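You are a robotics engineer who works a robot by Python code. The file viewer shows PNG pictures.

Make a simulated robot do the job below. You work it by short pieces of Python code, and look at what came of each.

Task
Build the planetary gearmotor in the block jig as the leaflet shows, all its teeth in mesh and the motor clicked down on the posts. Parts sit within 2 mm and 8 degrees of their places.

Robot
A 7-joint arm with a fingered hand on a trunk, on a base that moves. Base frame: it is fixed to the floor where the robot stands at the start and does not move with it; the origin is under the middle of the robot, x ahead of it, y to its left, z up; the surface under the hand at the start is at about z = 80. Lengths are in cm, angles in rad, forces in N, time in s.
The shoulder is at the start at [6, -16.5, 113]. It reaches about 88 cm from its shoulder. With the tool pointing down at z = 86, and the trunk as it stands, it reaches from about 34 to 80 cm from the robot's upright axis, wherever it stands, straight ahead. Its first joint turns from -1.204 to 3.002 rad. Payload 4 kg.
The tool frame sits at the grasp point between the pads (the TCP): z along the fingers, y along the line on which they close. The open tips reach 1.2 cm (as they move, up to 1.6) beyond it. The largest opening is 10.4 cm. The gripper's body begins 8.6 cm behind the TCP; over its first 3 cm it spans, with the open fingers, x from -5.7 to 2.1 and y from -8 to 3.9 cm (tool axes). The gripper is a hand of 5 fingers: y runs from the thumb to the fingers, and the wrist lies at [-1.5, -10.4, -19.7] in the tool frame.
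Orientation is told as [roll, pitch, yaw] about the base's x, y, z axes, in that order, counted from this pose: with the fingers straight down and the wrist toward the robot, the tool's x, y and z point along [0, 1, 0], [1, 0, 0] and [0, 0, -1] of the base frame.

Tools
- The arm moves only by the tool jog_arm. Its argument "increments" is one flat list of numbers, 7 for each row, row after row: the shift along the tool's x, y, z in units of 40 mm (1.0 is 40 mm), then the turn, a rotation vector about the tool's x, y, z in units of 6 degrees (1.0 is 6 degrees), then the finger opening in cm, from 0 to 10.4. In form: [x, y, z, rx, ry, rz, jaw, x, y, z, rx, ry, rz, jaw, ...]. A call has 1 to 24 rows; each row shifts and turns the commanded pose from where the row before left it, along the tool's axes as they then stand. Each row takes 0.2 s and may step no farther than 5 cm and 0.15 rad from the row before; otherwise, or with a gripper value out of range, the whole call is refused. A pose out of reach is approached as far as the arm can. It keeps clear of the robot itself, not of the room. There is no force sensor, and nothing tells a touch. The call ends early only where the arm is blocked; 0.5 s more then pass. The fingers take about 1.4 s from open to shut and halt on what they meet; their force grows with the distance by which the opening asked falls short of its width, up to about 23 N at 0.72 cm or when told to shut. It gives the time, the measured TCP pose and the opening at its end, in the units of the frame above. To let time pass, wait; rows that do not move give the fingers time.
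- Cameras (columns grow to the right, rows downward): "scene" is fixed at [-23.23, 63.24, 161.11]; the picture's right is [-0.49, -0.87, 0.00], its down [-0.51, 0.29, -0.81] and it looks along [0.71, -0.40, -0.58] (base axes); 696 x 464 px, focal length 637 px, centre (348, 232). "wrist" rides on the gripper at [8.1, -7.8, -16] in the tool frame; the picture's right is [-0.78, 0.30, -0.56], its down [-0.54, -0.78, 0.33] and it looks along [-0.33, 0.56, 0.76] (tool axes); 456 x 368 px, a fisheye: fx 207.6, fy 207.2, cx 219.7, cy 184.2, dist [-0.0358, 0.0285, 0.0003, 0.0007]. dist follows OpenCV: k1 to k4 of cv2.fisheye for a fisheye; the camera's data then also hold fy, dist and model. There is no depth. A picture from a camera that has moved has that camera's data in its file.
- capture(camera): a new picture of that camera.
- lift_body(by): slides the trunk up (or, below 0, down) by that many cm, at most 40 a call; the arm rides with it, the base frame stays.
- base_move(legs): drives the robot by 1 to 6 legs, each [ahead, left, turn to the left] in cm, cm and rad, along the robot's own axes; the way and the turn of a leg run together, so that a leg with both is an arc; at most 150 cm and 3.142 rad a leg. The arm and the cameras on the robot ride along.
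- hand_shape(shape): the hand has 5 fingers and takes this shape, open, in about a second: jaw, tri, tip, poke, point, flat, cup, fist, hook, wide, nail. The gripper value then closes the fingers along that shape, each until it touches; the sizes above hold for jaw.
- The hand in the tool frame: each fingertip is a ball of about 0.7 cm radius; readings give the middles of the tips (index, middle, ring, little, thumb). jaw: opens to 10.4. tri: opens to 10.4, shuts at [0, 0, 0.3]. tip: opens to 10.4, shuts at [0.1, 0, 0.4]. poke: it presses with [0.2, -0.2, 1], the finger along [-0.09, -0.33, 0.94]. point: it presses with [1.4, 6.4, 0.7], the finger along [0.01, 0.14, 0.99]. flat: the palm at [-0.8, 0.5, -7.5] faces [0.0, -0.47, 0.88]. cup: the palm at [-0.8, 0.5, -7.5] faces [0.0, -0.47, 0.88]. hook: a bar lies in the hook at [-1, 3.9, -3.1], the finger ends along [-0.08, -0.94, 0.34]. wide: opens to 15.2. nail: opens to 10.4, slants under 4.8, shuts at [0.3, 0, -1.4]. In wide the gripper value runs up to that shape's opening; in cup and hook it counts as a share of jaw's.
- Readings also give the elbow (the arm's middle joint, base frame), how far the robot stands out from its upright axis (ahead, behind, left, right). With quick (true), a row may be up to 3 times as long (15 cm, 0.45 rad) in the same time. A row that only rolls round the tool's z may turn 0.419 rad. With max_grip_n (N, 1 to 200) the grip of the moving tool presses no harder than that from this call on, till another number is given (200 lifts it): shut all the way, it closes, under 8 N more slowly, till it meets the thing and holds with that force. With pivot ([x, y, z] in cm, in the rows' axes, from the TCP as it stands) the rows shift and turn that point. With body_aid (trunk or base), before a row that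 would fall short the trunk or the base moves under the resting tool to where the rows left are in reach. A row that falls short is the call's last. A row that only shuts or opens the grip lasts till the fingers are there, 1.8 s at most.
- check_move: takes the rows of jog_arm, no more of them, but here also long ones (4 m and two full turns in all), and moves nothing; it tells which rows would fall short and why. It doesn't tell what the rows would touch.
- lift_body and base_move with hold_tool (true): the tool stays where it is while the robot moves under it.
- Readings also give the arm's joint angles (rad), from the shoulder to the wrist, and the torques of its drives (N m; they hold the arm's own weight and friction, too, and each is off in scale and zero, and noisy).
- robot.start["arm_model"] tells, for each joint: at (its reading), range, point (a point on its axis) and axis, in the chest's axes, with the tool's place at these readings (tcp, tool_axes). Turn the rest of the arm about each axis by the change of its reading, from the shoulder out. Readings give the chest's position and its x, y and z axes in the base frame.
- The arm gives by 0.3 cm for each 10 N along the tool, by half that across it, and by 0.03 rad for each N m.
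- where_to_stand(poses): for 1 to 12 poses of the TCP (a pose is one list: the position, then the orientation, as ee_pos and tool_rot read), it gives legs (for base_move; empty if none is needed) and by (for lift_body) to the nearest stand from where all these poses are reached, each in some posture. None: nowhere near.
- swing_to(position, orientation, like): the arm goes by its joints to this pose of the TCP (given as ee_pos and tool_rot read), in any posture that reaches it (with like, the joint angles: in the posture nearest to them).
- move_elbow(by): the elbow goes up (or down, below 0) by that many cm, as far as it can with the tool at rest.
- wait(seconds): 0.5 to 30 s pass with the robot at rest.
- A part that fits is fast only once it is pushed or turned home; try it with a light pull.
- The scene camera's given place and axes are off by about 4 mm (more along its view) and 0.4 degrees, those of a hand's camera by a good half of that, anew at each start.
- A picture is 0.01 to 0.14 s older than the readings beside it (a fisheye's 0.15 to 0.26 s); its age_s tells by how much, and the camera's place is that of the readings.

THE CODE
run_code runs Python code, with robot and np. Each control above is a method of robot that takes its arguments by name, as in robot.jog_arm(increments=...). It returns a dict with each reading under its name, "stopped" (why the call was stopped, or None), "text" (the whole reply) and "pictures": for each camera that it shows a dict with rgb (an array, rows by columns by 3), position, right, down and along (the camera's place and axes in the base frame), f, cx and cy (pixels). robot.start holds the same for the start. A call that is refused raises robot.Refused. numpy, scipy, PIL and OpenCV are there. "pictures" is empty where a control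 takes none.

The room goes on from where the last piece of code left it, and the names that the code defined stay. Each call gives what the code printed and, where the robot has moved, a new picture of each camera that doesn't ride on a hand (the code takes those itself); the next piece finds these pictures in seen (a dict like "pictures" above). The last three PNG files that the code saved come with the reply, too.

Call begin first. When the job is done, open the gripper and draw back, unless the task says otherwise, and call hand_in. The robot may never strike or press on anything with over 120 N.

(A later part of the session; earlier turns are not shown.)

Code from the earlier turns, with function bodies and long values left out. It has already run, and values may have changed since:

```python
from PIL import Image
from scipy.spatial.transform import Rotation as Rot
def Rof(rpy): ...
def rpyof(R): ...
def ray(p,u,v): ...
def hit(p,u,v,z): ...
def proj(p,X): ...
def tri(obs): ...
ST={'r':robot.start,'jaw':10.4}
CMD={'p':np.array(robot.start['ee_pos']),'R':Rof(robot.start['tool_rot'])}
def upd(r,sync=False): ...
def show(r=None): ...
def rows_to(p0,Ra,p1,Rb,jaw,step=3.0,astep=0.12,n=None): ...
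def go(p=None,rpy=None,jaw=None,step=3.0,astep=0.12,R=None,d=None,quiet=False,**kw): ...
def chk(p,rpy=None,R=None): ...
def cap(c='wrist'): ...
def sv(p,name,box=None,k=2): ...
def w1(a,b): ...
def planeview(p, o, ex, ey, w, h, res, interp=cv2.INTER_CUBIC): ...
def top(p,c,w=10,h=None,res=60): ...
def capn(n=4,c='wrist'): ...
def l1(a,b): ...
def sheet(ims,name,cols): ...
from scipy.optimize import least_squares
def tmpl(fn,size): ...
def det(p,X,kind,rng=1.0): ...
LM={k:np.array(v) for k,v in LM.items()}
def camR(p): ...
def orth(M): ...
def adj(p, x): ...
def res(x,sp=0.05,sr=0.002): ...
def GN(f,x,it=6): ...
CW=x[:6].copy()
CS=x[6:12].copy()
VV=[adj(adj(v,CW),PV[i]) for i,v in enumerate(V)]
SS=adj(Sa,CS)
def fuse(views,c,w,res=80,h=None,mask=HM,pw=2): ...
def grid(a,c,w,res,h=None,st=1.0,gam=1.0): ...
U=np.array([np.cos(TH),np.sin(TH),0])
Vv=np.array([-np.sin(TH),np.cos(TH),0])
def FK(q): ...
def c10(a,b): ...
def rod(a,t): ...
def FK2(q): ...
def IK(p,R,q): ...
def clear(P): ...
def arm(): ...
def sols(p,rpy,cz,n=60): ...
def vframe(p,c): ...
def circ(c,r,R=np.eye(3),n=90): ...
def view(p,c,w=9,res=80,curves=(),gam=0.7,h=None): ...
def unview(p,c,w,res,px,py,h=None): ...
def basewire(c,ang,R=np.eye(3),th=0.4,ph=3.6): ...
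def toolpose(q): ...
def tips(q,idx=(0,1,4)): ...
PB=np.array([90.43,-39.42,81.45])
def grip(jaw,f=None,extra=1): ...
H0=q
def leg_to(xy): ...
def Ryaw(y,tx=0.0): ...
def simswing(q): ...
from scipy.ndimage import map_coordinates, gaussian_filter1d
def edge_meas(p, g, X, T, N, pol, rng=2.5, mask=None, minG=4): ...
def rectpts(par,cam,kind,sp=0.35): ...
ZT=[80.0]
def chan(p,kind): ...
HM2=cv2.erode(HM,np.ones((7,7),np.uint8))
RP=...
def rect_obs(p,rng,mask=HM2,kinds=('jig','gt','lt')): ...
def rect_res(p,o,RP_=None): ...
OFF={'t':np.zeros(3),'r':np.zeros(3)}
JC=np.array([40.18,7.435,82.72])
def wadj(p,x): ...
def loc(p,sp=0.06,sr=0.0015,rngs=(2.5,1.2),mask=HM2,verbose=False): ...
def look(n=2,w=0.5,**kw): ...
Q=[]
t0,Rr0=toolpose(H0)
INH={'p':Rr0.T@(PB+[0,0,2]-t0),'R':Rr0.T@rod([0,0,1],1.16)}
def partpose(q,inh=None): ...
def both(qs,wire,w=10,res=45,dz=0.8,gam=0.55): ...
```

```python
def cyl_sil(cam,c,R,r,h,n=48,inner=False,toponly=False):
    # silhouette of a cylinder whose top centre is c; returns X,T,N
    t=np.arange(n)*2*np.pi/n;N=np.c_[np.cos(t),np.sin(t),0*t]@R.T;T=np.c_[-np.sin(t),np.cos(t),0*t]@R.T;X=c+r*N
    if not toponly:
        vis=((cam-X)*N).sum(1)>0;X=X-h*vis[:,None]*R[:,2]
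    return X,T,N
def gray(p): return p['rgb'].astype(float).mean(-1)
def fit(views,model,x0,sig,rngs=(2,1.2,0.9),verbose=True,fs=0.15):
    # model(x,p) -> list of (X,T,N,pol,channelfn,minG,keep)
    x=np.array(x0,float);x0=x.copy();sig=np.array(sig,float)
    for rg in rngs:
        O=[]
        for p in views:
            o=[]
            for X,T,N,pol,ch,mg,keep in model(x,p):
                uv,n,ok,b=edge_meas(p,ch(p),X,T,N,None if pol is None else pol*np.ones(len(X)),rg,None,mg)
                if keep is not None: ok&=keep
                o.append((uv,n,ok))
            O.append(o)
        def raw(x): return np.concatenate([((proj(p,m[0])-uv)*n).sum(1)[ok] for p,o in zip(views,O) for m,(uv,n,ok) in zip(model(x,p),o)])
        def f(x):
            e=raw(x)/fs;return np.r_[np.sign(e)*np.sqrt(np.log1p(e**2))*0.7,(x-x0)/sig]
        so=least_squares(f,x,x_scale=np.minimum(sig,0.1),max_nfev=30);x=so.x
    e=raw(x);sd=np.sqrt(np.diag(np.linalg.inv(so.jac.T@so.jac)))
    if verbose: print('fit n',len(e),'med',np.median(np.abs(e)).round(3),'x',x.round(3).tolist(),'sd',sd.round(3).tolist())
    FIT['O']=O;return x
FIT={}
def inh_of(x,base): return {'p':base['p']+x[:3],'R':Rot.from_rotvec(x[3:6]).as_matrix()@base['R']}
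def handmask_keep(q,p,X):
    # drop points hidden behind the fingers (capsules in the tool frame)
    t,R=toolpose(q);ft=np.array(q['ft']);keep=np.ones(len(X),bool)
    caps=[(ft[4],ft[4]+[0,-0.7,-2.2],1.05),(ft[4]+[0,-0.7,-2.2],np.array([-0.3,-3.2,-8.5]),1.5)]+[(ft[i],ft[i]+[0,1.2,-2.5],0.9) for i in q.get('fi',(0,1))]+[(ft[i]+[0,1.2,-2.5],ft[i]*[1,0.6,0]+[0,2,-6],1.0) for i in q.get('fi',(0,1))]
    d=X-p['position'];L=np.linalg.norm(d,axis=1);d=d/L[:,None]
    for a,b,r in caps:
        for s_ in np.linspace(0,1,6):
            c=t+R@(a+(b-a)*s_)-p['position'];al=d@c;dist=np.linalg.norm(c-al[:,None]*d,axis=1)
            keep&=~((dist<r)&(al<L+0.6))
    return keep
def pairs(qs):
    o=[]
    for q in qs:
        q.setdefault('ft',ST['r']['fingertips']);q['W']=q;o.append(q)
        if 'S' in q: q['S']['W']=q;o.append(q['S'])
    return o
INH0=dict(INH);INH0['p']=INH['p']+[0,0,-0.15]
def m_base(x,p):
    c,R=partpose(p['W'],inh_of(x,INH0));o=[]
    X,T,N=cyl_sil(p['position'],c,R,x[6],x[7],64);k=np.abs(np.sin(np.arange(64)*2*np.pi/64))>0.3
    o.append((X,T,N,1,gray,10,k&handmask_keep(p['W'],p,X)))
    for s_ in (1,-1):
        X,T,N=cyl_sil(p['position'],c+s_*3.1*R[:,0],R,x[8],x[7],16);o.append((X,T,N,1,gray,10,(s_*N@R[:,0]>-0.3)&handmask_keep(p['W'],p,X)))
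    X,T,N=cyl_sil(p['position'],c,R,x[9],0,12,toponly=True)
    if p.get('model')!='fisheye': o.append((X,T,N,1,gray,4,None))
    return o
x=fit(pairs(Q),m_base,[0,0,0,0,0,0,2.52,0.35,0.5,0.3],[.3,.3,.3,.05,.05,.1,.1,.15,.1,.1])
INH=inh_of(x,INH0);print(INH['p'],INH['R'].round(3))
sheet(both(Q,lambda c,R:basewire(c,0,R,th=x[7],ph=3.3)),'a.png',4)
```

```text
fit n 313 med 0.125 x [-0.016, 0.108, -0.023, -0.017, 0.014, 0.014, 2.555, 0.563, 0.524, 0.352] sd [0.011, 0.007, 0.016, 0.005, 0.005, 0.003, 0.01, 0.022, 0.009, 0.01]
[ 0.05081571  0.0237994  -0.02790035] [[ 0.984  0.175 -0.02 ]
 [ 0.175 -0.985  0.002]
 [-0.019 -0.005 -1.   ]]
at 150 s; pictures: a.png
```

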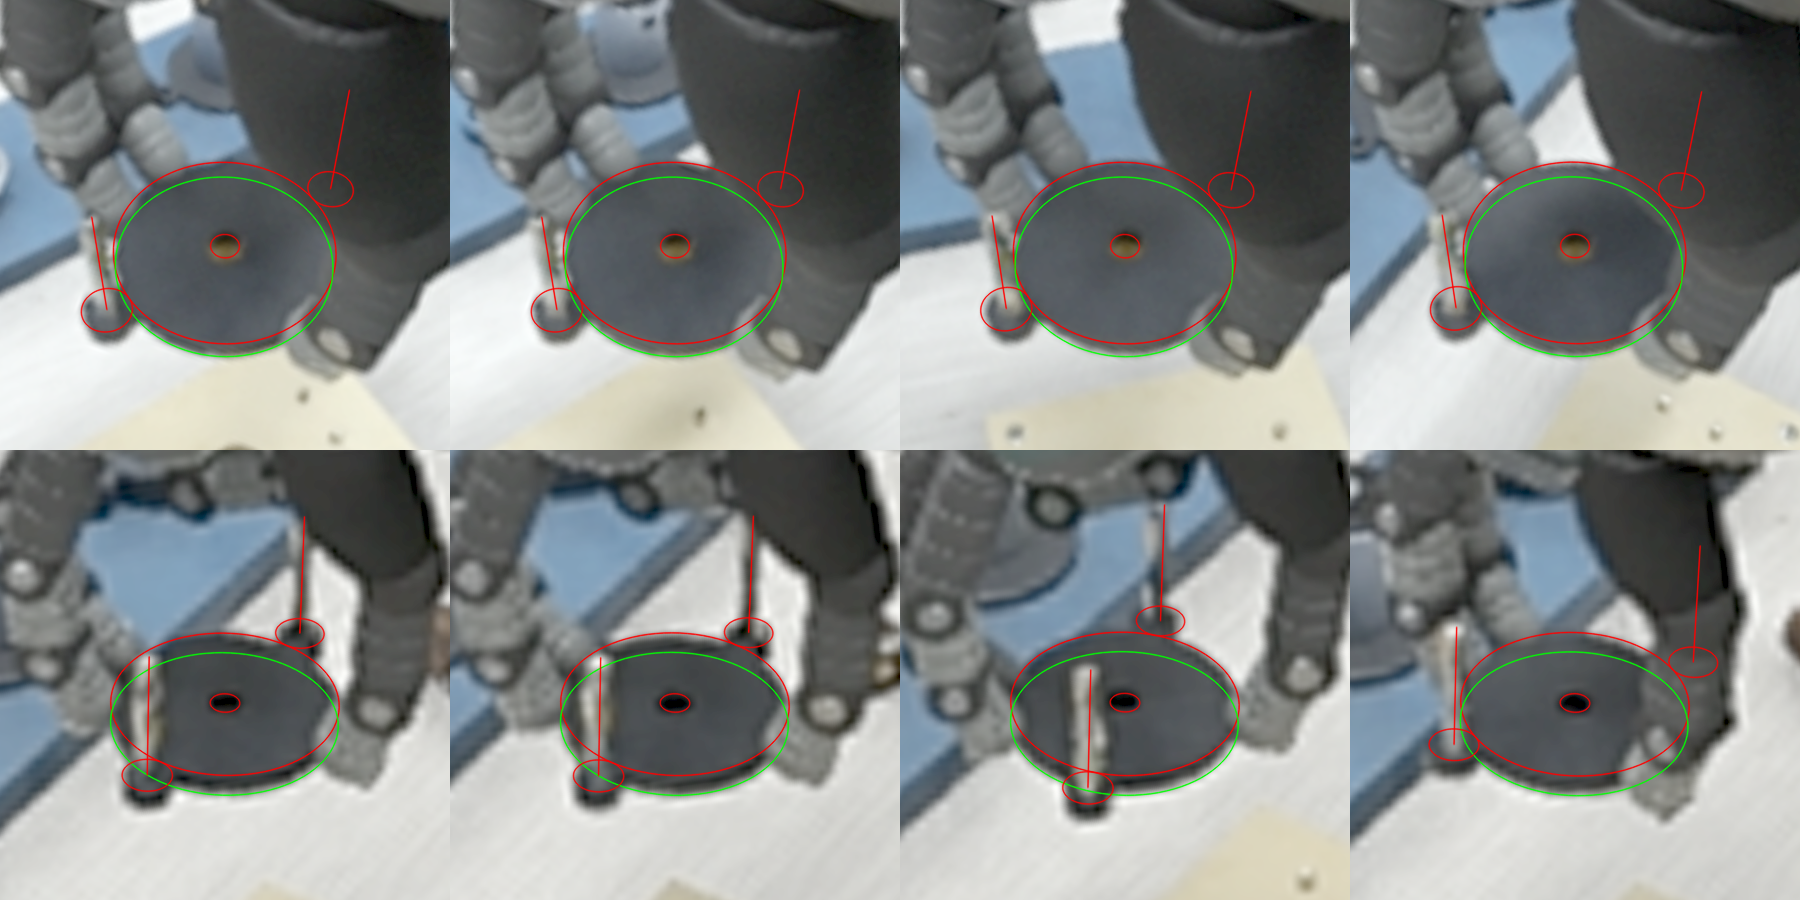

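```python
def servo(pt,Rt,n=3,tol=0.025,rtol=0.003,step=1.5,first=True,verbose=True):
    # bring the true tool pose to pt,Rt
    if first: go(np.array(pt)+BIAS['p'],R=BIAS['R']@Rt,step=step,quiet=True)
    for i in range(n+1):
        q=look(2,0.5);t,R=toolpose(q);e=np.array(pt)-t;er=Rot.from_matrix(Rt@R.T).as_rotvec()
        if verbose: print('  err',e.round(3),er.round(4))
        if (np.abs(e).max()<tol and np.abs(er).max()<rtol) or i==n: break
        go(d=e,R=Rot.from_rotvec(er).as_matrix()@CMD['R'],quiet=True)
    BIAS['p']=CMD['p']-t;BIAS['R']=CMD['R']@R.T
    q['ft']=ST['r']['fingertips'];return q
BIAS={'p':np.zeros(3),'R':np.eye(3)}
def tool_for(c,Rp,inh=None):
    inh=inh or INH;R=Rp@inh['R'].T;return np.array(c)-R@inh['p'],R
INH['R']=Rot.from_rotvec([0.008,-0.014,0]).as_matrix()@INH['R']
RJ=rod([0,0,1],0.267+np.pi/2)
pt,Rt=tool_for(JC+[0,0,2.6],RJ);print(pt,rpyof(Rt))
go(pt+[0,0,2],R=Rt)
q=servo(pt,Rt,n=4);q['S']=adj(capn(4,'scene'),CS);show()
def jigwire():
    o=[(circ(JC,0.85),(0,255,255))]
    for a in(1,-1):
        for b in (1,-1): o.append((circ(JC+a*3.1*Vv+b*0.85*U,0.2),(0,255,255)))
    return o
sheet(both([q],lambda c,R:basewire(c,0,R,th=0.55,ph=3.3)+jigwire(),w=12,res=65,dz=-0.5),'a.png',2)
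```

```text
[40.18058036  7.37885622 85.29216807] [-0.0058151  -0.00961478  0.44282541]
t 151.4 pos [40.06, 7.38, 87.29] rot [-0.006, -0.016, 0.446] w 4.5 stop None | cmd [40.18  7.38 87.29] [-0.006 -0.01   0.443]
  err [-0.035 -0.051  0.237] [-0.0049  0.0036  0.0002]
  err [-0.068  0.021 -0.08 ] [ 0.0016 -0.0017  0.    ]
  err [-0.035 -0.093 -0.047] [ 0.0028 -0.002   0.0004]
  err [-0.012  0.032  0.024] [ 0.0019 -0.0017  0.0002]
  err [ 0.067  0.007 -0.03 ] [-0.0045  0.0006  0.0007]
t 157.2 pos [40.05, 7.45, 85.39] rot [-0.001, -0.013, 0.442] w 4.5 stop None | cmd [40.03  7.29 85.43] [-0.005 -0.012  0.444]
at 157 s; pictures: scene, a.png
```

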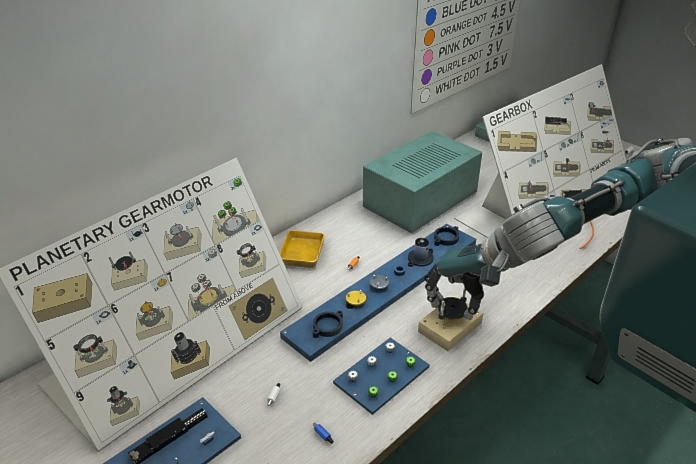

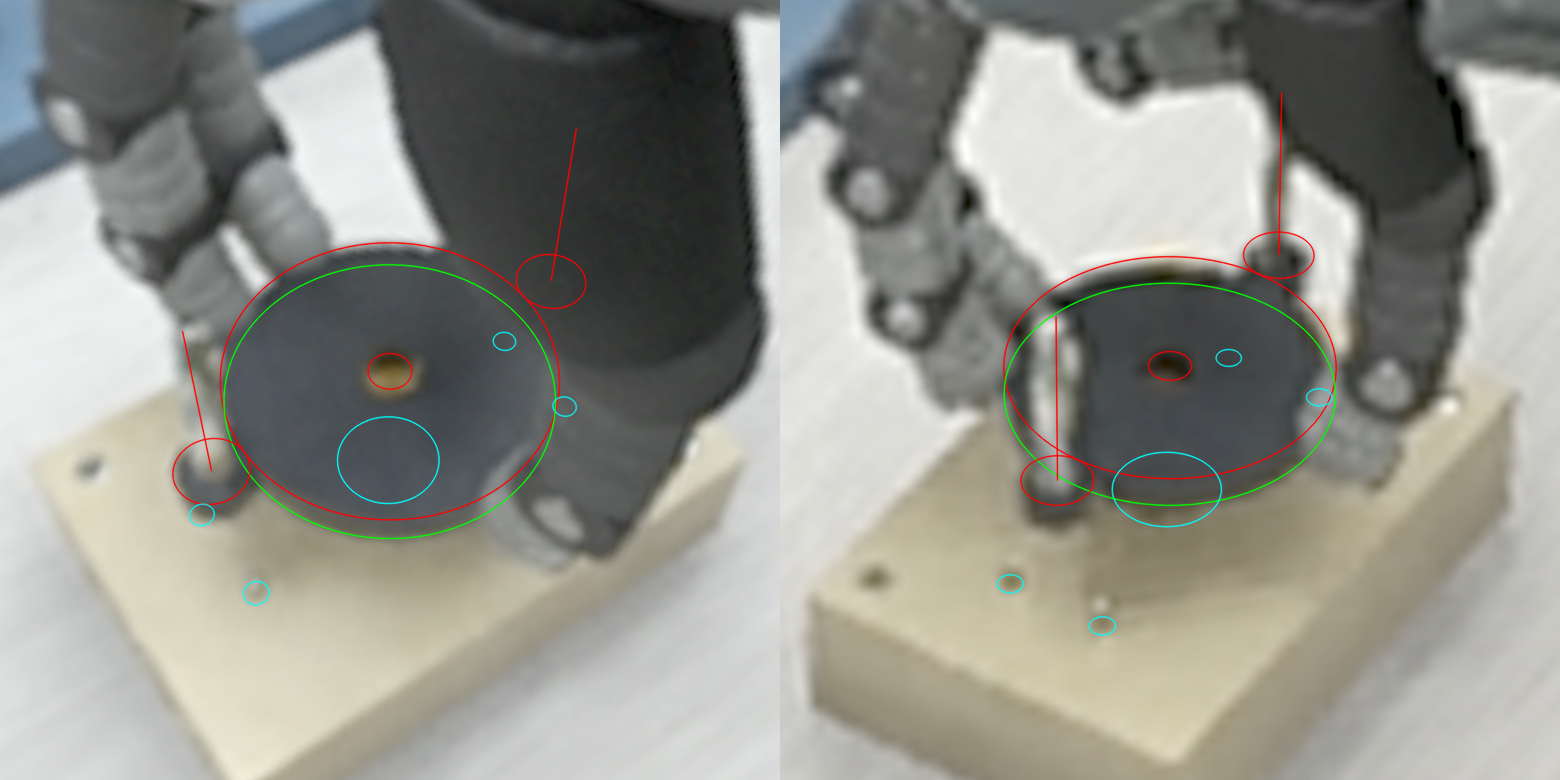

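```python
for i in range(3): print(toolpose(look(2,0))[0].round(3))
def m_base2(x,p): return m_base(np.r_[x,2.52,0.56,0.52,0.35],p)
def refit_base(qs):
    global INH0,INH
    INH0=dict(INH);x=fit(pairs(qs),m_base2,np.zeros(6),[.2,.2,.2,.02,.02,.05]);INH=inh_of(x,INH0)
    c,R=partpose(qs[-1]);print('part',(c-JC).round(3),'tilt',R[:2,2].round(3),'ang',round(np.arctan2(R[1,0],R[0,0])-np.pi/2-0.267,3))
refit_base([q])
pt,Rt=tool_for(JC+[0,0,1.6],RJ)
q=servo(pt,Rt,n=3,tol=0.04,rtol=0.006,step=0.5);q['S']=adj(capn(4,'scene'),CS);refit_base([q])
go(d=[0,0,-0.42],step=0.15);q2=look();q2['S']=adj(capn(4,'scene'),CS);refit_base([q2])
sheet(both([q,q2],lambda c,R:basewire(c,0,R,th=0.55,ph=3.3)+jigwire(),w=11,res=60,dz=-0.0),'a.png',2)
```

```text
[40.114  7.372 85.318]
[40.118  7.374 85.323]
[40.112  7.372 85.323]
fit n 79 med 0.113 x [0.011, 0.016, 0.063, -0.028, 0.006, 0.012] sd [0.014, 0.015, 0.024, 0.008, 0.006, 0.006]
part [-0.056  0.01   2.567] tilt [-0.024 -0.022] ang -0.013
  err [0.028 0.015 0.05 ] [-0.0033  0.0002  0.0002]
  err [-0.097  0.125 -0.04 ] [0.009  0.0018 0.0004]
  err [ 0.032 -0.039 -0.013] [-0.0043 -0.0029  0.0001]
fit n 74 med 0.108 x [0.002, -0.004, -0.017, -0.002, -0.008, 0.0] sd [0.015, 0.016, 0.024, 0.009, 0.007, 0.007]
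part [-0.036  0.039  1.631] tilt [-0.003  0.002] ang -0.0
t 161.7 pos [40.05, 7.43, 83.98] rot [-0.006, 0.018, 0.454] w 4.5 stop None | cmd [40.02  7.42 84.05] [-0.009  0.018  0.457]
fit n 75 med 0.131 x [0.001, -0.005, -0.026, -0.001, -0.008, -0.004] sd [0.014, 0.016, 0.025, 0.009, 0.007, 0.008]
part [-0.041  0.106  1.207] tilt [-0.009  0.009] ang 0.004
at 162 s; pictures: scene, a.png
```

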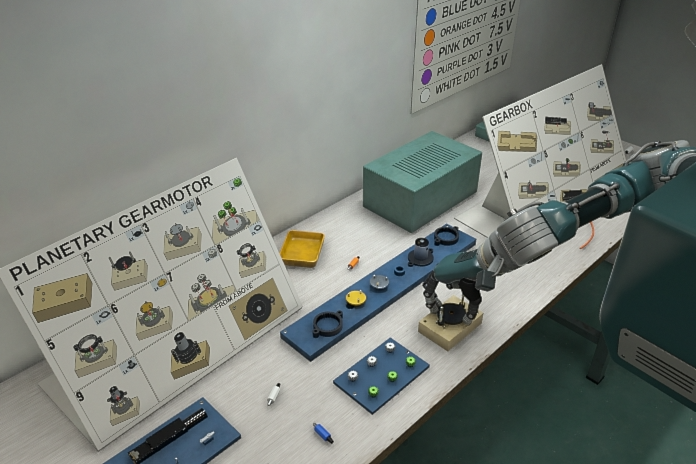

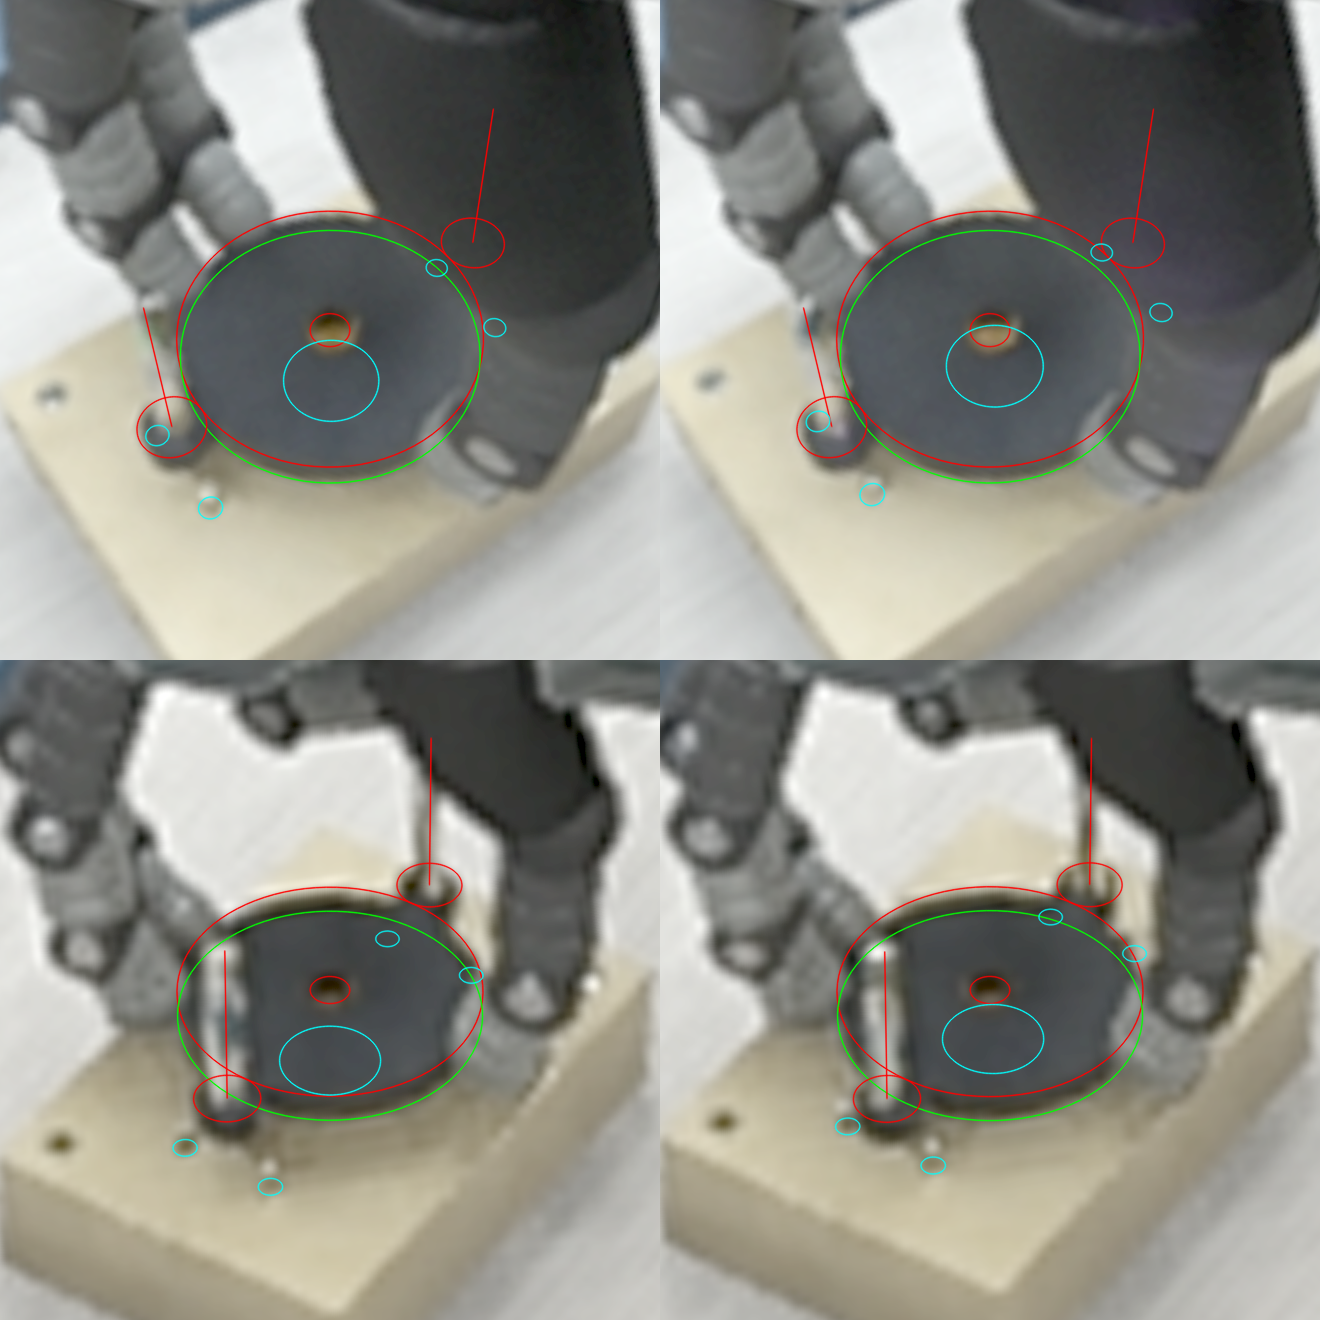

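```python
def lk(n=2):
    q=look(n);q['S']=adj(capn(3,'scene'),CS);q['ft']=ST['r']['fingertips'];return q
go(d=[0.03,-0.08,0],quiet=True)
for i in range(3):
    q=lk();refit_base([q]);print('   tool',(toolpose(q)[0]-JC).round(3),'cmd',(CMD['p']-JC).round(3),ST['r']['joint torques'])
    if i<2: go(d=[0,0,-0.12],quiet=True)
sheet(both([q],None,w=11,res=70,dz=-0.0),'a.png',2)
```

```text
fit n 76 med 0.127 x [-0.008, -0.017, -0.012, 0.002, -0.004, -0.001] sd [0.014, 0.015, 0.024, 0.009, 0.007, 0.007]
part [-0.058  0.1    1.215] tilt [-0.009  0.013] ang 0.006
   tool [-0.046  0.042  1.196] cmd [-0.131 -0.098  1.331] [9.8, 2.87, 4.54, 4.02, -0.77, 0.22, 0.14]
fit n 76 med 0.117 x [0.012, 0.005, 0.003, 0.004, 0.014, 0.0] sd [0.016, 0.015, 0.025, 0.009, 0.007, 0.008]
part [-0.021  0.045  1.104] tilt [0.    0.002] ang 0.005
   tool [-0.008 -0.026  1.088] cmd [-0.131 -0.098  1.211] [9.82, 2.61, 4.39, 3.91, -0.78, 0.18, 0.08]
fit n 76 med 0.13 x [0.014, -0.011, -0.016, -0.003, -0.002, 0.002] sd [0.014, 0.015, 0.025, 0.01, 0.007, 0.007]
part [-0.01   0.073  1.093] tilt [-0.006  0.001] ang 0.004
   tool [ 0.019 -0.006  1.062] cmd [-0.131 -0.098  1.091] [8.71, 3.75, 3.71, 3.38, -0.58, -0.21, 0.07]
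at 165 s; pictures: scene, a.png
```

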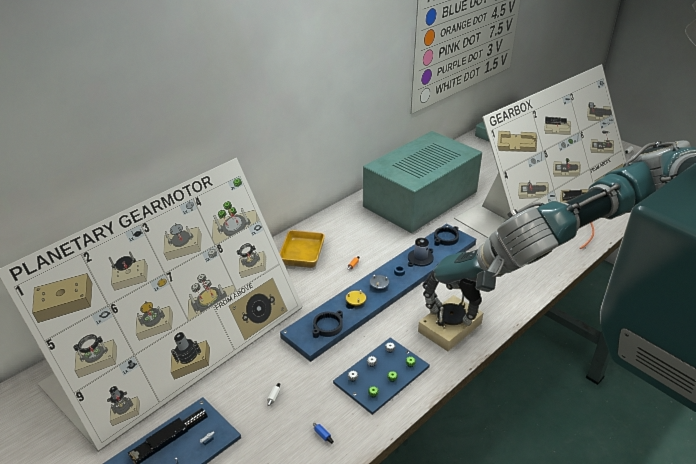

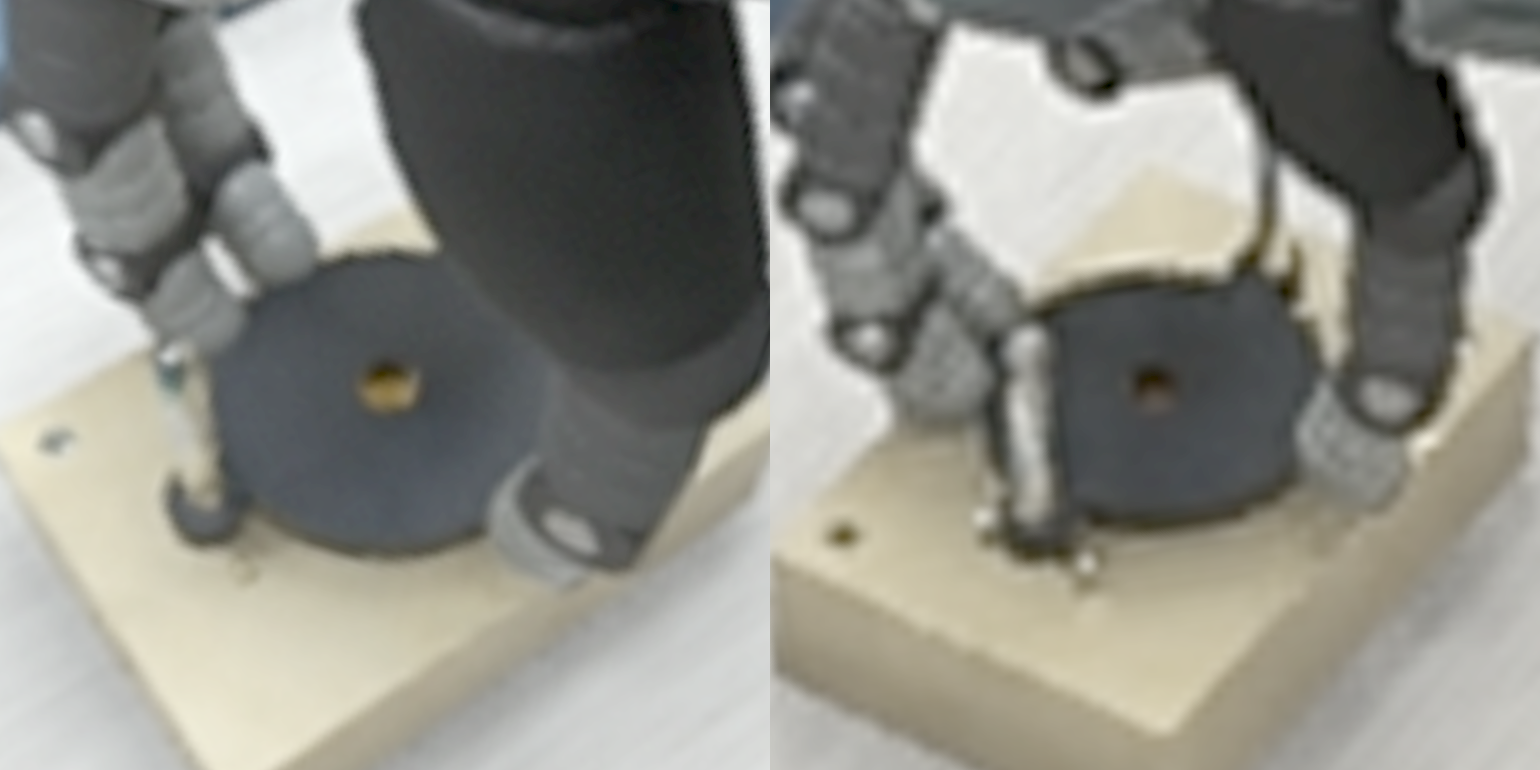

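```python
go(d=[0,0,0.08],quiet=True)
grip(5.2);grip(6.2)
go(d=[0,0,1.5],step=0.5);go(d=[0,0,5],step=1.5)
q=lk()
def worldfit(qs,mk,x0,sig,**kw): return fit(pairs(qs),mk,x0,sig,**kw)
def pose6(x,c0,R0_): return np.array(c0)+x[:3],Rot.from_rotvec(x[3:6]).as_matrix()@R0_
c,R=JC+[0,0,0.55],RJ
sheet([view(p,c,11,70,cv_,gam=0.6) for cv_ in (basewire(c,0,R,th=0.55,ph=3.3),[]) for p in (q,q['S'])],'a.png',2)
```

```text
w 5.25 [[0.94, 3.2, 0.44], [-0.92, 3.45, 0.43], [-2.48, -0.49, -6.61], [-3.62, -0.61, -7.07], [0.14, -3.49, 0.33]] None
w 6.41 [[0.9, 3.73, 0.45], [-0.93, 3.87, 0.43], [-2.54, -0.83, -5.73], [-3.67, -0.84, -6.46], [-0.03, -3.89, 0.37]] None
t 168.7 pos [40.03, 7.36, 85.34] rot [-0.006, 0.019, 0.453] w 6.41 stop None | cmd [40.05  7.34 85.39] [-0.009  0.018  0.457]
t 169.9 pos [40.01, 7.2, 90.28] rot [-0.007, 0.019, 0.456] w 6.41 stop None | cmd [40.05  7.34 90.39] [-0.009  0.018  0.457]
at 170 s; pictures: scene, a.png
```

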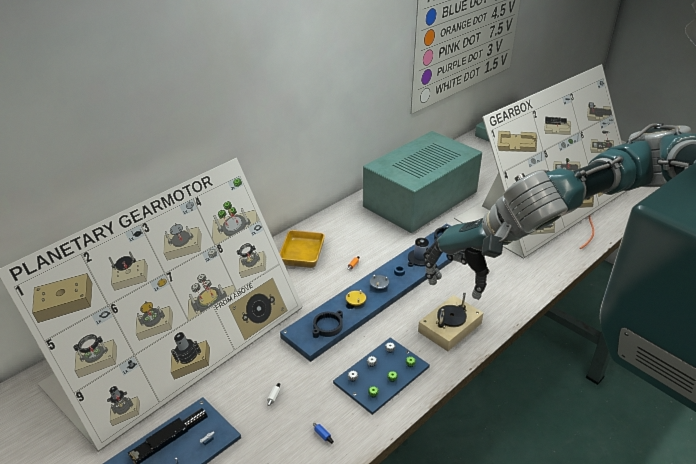

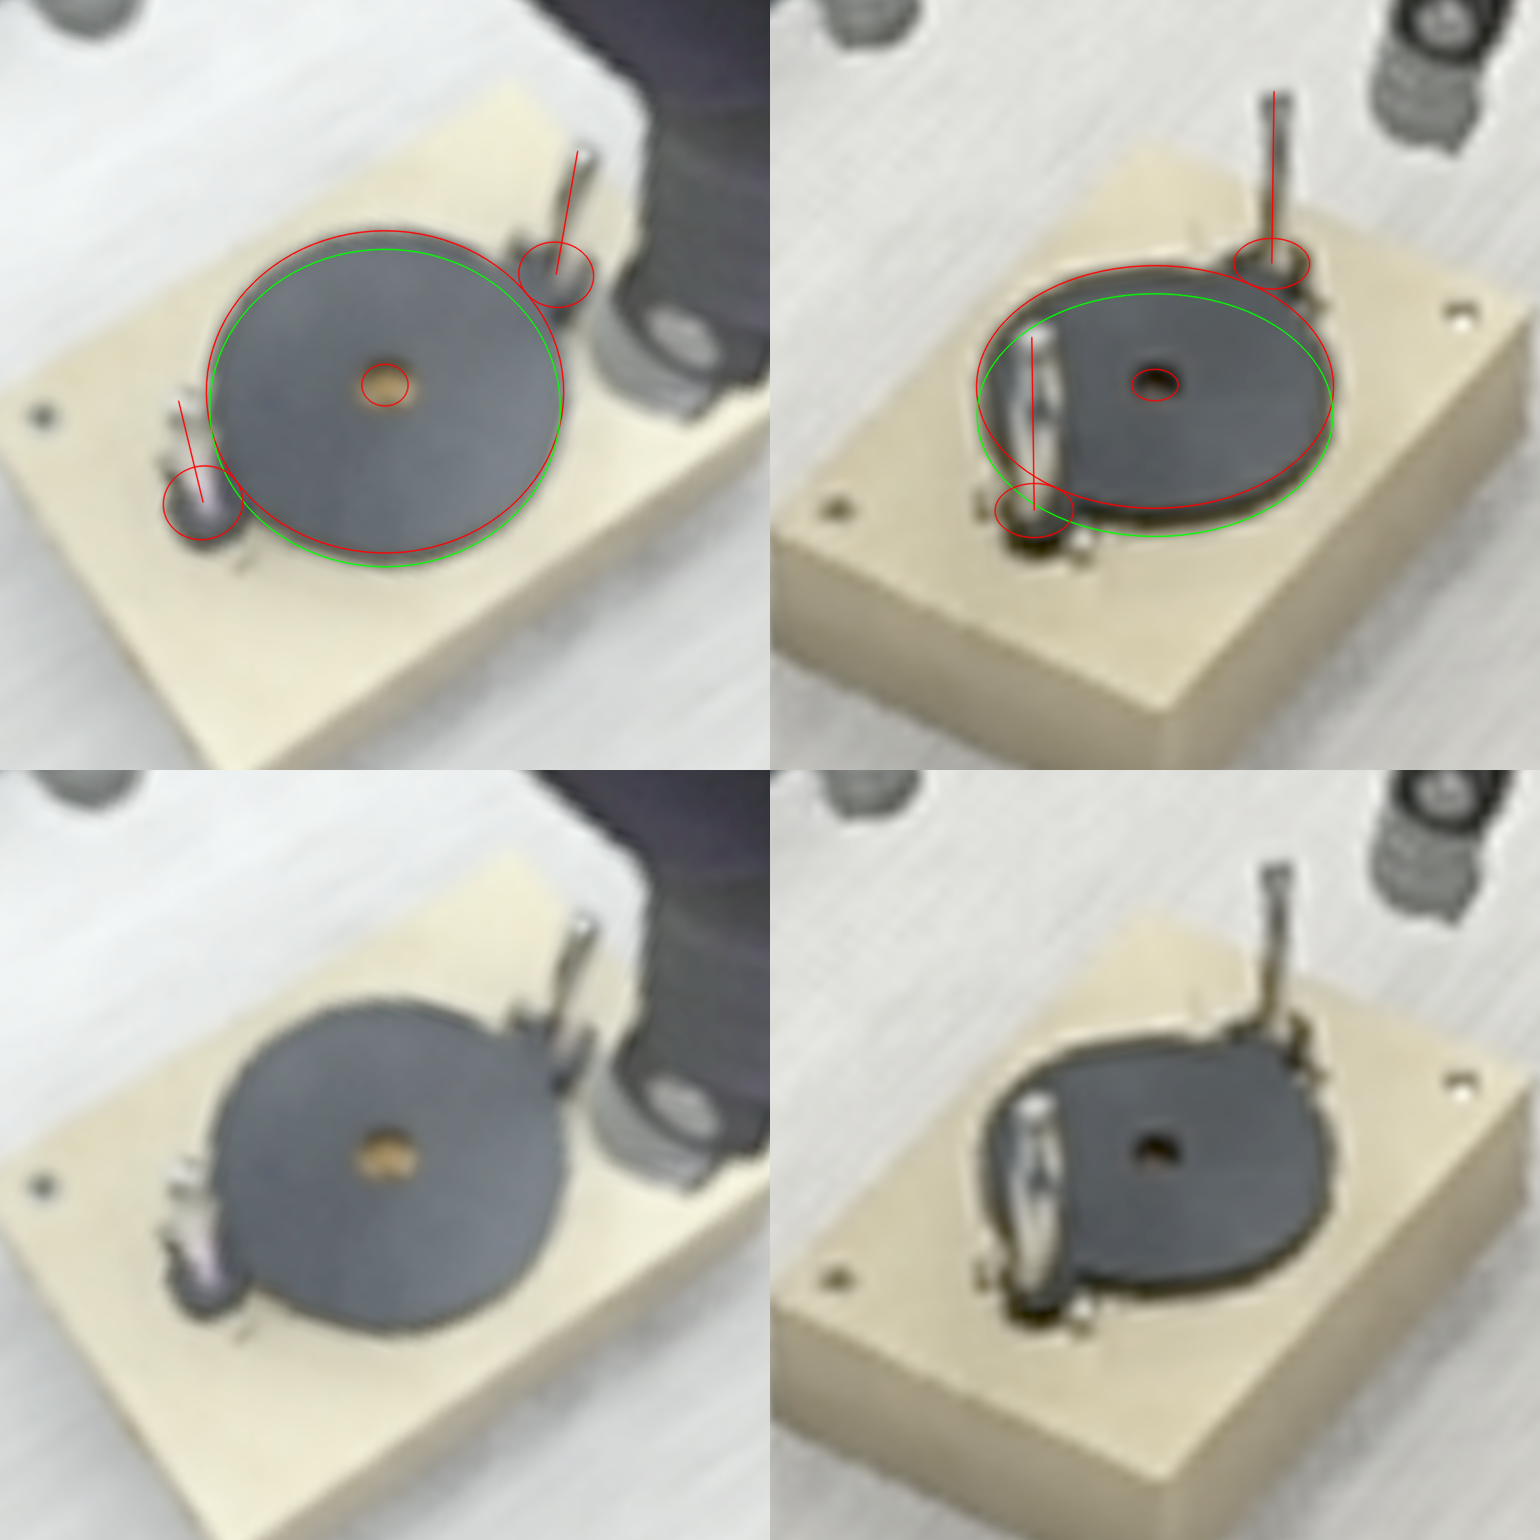

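```python
Q=[q]
for pp,yw in (([43,4,90.5],0.0),([45,9,90.5],0.9),([44,2,90.5],-0.4)):
    go(pp,[0,0,yw],quiet=True);Q.append(lk())
def mk_base_w(x,p):
    c,R=pose6(x,JC+[0,0,0.55],RJ);o=[];kp=lambda X:handmask_keep(p['W'],p,X)
    X,T,N=cyl_sil(p['position'],c,R,x[6],x[7],64);k=np.abs(np.sin(np.arange(64)*2*np.pi/64))>0.3
    o.append((X,T,N,1,gray,10,k&kp(X)))
    for s_ in (1,-1):
        X,T,N=cyl_sil(p['position'],c+s_*x[9]*R[:,0],R,x[8],x[7],16);o.append((X,T,N,1,gray,10,(s_*N@R[:,0]>0.2)&kp(X)))
    X,T,N=cyl_sil(p['position'],c,R,0.35,0,12,toponly=True)
    if p.get('model')!='fisheye': o.append((X,T,N,1,gray,4,None))
    return o
xb=worldfit(Q,mk_base_w,[0,0,0,0,0,0,2.52,0.55,0.52,3.1],[.3,.3,.3,.05,.05,.1,.1,.15,.1,.1])
GC=np.array([54.55,13.67,82.9]);G=[]
for pp,yw in (([56,10,90],0.267),([58,14,90],0.8),([55,9,90],-0.2)):
    go(pp,[0,0,yw],quiet=True);G.append(lk())
go([50,0,93],[0,0,0.267]);Sg=adj(capn(6,'scene'),CS)
sheet([view(p,GC,7,70,gam=0.8) for p in G+[Sg]]+[view(p,LM['yel'],7,70,gam=0.8) for p in G+[Sg]],'a.png',4)
```

```text
fit n 555 med 0.081 x [-0.035, -0.021, 0.081, 0.004, 0.013, 0.003, 2.577, 0.56, 0.562, 3.091] sd [0.004, 0.004, 0.012, 0.004, 0.005, 0.003, 0.003, 0.024, 0.015, 0.021]
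t 187.0 pos [50.04, 0.02, 92.8] rot [0.003, -0.006, 0.271] w 6.41 stop None | cmd [50.  0. 93.] [0.    0.    0.267]
at 187 s; pictures: scene, a.png
```

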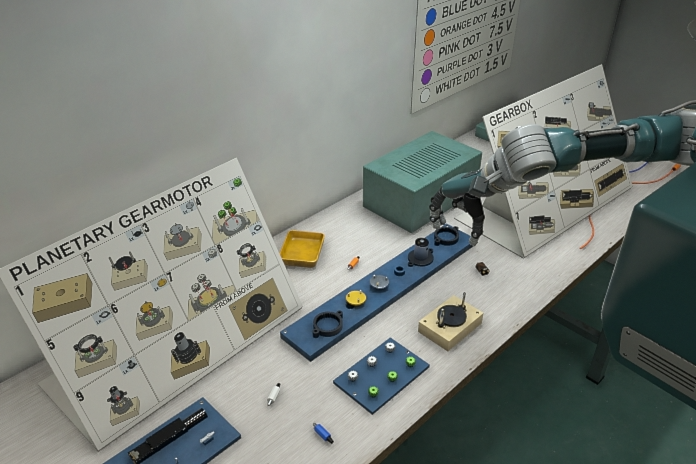

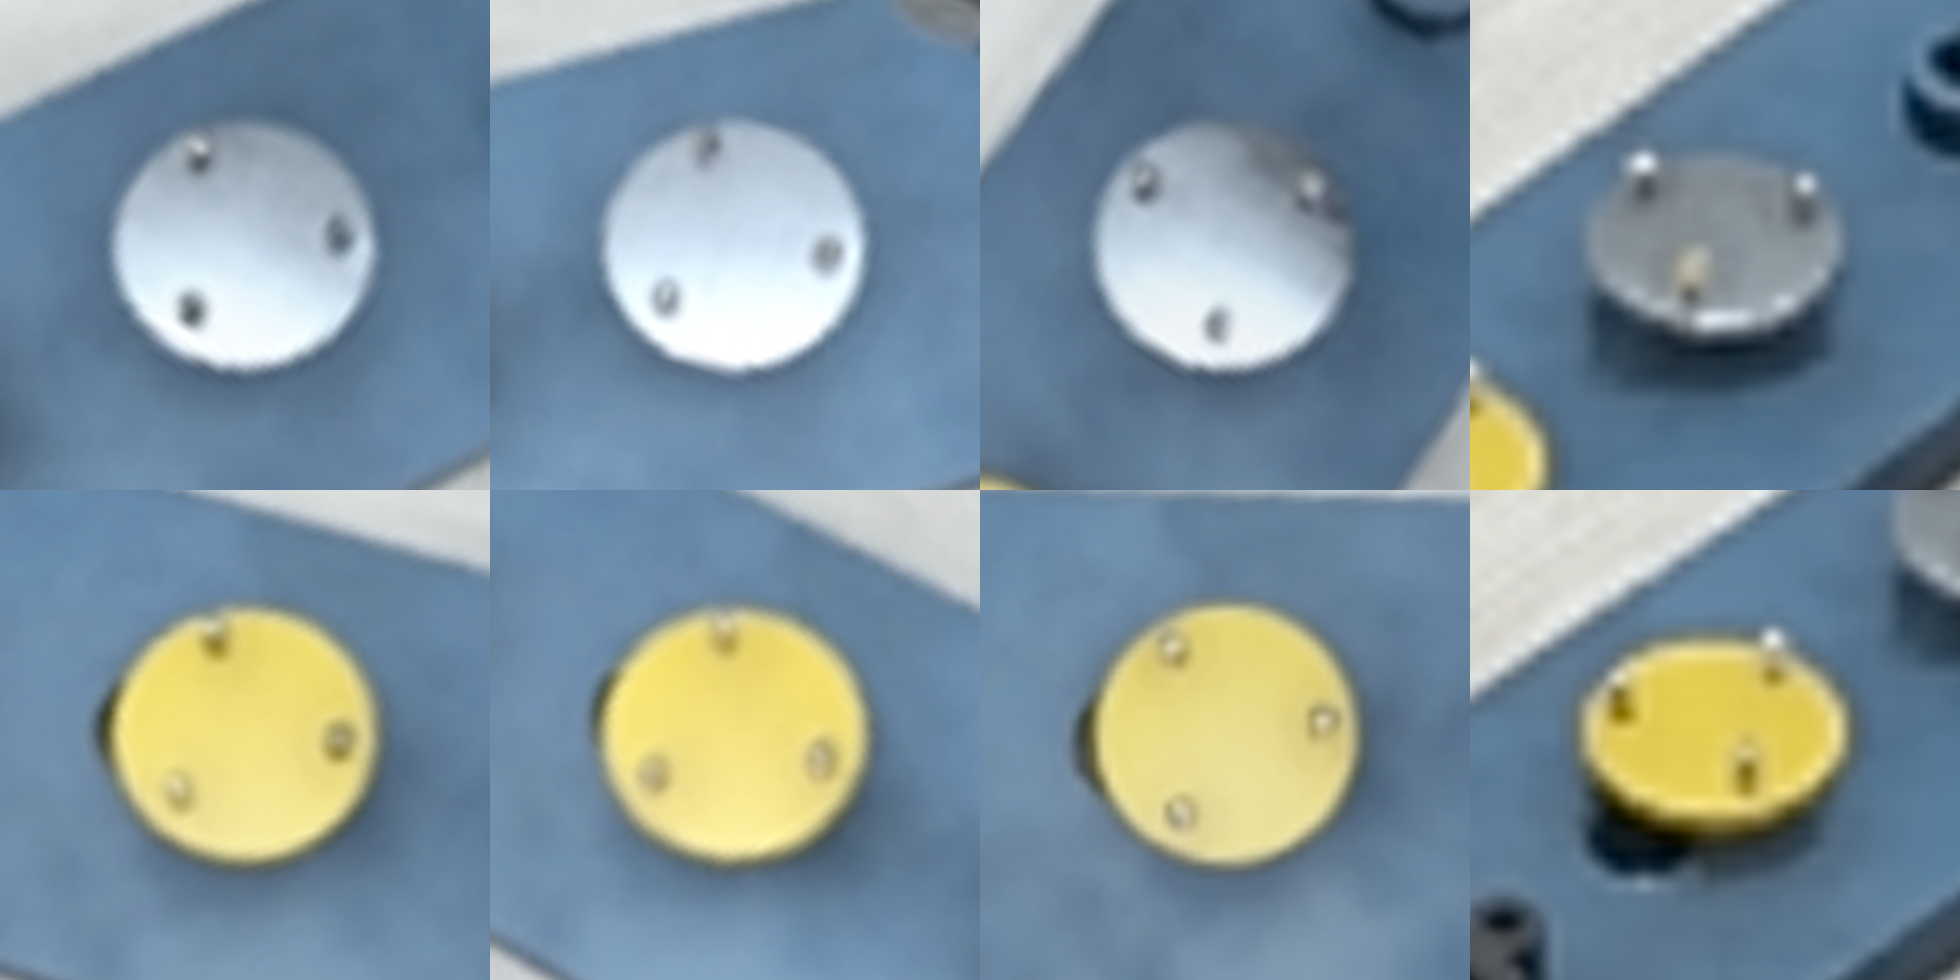

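```python
BC=JC+[0,0,0.55]+xb[:3];print('base top',BC)
def keepm(p,X):
    if p.get('model')!='fisheye': return np.ones(len(X),bool)
    uv=proj(p,X);return HM2[uv[:,1].clip(0,367).astype(int),uv[:,0].clip(0,455).astype(int)]>0
chR=lambda p:p['rgb'][...,0].astype(float)
chY=lambda p:p['rgb'][...,0].astype(float)-p['rgb'][...,2]
def mk_gray(x,p):
    X,T,N=cyl_sil(p['position'],GC+x[:3],np.eye(3),x[3],0,40,toponly=True);return [(X,T,N,-1,chR,6,keepm(p,X))]
xg=fit(G+VV,mk_gray,[0,0,0,1.87],[.3,.3,.5,.2])
def mk_yel(x,p):
    X,T,N=cyl_sil(p['position'],LM['yel']+x[:3],np.eye(3),x[3],x[4],40);return [(X,T,N,-1,chY,6,keepm(p,X))]
xy=fit(G+VV+[Sg],mk_yel,[0,0,0,1.9,0.3],[.3,.3,.5,.2,.2])
def mk_yel2(x,p):
    X,T,N=cyl_sil(p['position'],LM['yel']+x[:3],np.eye(3),x[3],0,40,toponly=True);return [(X,T,N,-1,chR,6,keepm(p,X))]
xy2=fit(G+VV,mk_yel2,[0,0,0,1.9],[.3,.3,.5,.2])
def polar(p,c,rs,ch,n=360,R=np.eye(3)):
    t=np.arange(n)*2*np.pi/n;X=np.array(c)+(np.array(rs)[:,None,None]*np.c_[np.cos(t),np.sin(t),0*t][None])@R.T
    uv=proj(p,X);return map_coordinates(ch(p),[uv[...,1],uv[...,0]],order=3,mode='nearest').mean(0),X
chG=lambda p:p['rgb'][...,1].astype(float)
for n in ['w1','w2','w3','g1','g2','g3']:
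    F=np.array([np.fft.rfft(polar(p,LM[n],[0.7,0.76,0.82],chG)[0])/180 for p in VV if keepm(p,circ(LM[n],1.2)).all() and np.linalg.norm(p['position']-LM[n])<32])
    a=np.abs(F.mean(0));k=a[8:30].argmax()+8;print(n,len(F),k,a[k].round(2),np.sort(a[8:30])[-2].round(2),np.degrees(-np.angle(F[:,k])/k).round(1))
c=np.array([49.8,27.3,82.9]);a=fuse(G+VV,c,9,90,pw=6);Image.fromarray(grid(a,c,9,90,gam=0.6)).save('a.png')
c=np.array([36.66,24.07,82.23]);a=fuse(VV,c,14,80,h=10,pw=8);Image.fromarray(grid(a,c,14,80,h=10)).save('b.png')
sheet([view(Sg,LM[n],3,150,gam=0.9) for n in ['w1','w2','w3','g1','g2','g3']],'c.png',3)
```

```text
base top [40.14485829  7.41435269 83.35058665]
fit n 611 med 0.113 x [-0.001, 0.002, 0.122, 1.837] sd [0.005, 0.003, 0.01, 0.002]
fit n 732 med 0.079 x [-0.002, -0.0, 0.125, 1.861, 0.163] sd [0.004, 0.002, 0.01, 0.003, 0.014]
fit n 690 med 0.099 x [0.009, -0.003, 0.129, 1.864] sd [0.004, 0.002, 0.009, 0.002]
w1 12 15 8.35 3.36 [ 9.3  9.5  9.9  9.6  9.8  9.3 10.6  9.9  9.9  9.4 11.  10. ]
w2 12 15 9.13 2.41 [-1.8 -1.6 -1.6 -1.5 -1.4 -1.7  0.3 -2.7 -1.9 -1.6 -1.8 -0.9]
w3 14 15 8.87 1.65 [ 11.1  11.5  11.5 -11.9  11.2  11.3  11.4  11.   11.2 -11.1  11.1  11.
  11.6   9.2]
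g1 9 15 5.61 2.37 [ 7.7  9.6  8.7 11.3  9.2 10.   9.1  8.   9.5]
g2 11 15 6.91 1.28 [-1.5 -1.8 -1.7 -1.5 -1.3 -1.7 -2.  -1.9 -1.9  0.6 -1.3]
g3 12 15 6.32 0.81 [ 10.7  11.6  11.5  11.4  10.6  11.2  10.7  11.4  11.6  12.  -11.6 -11.5]
at 187 s; pictures: a.png, b.png, c.png
```

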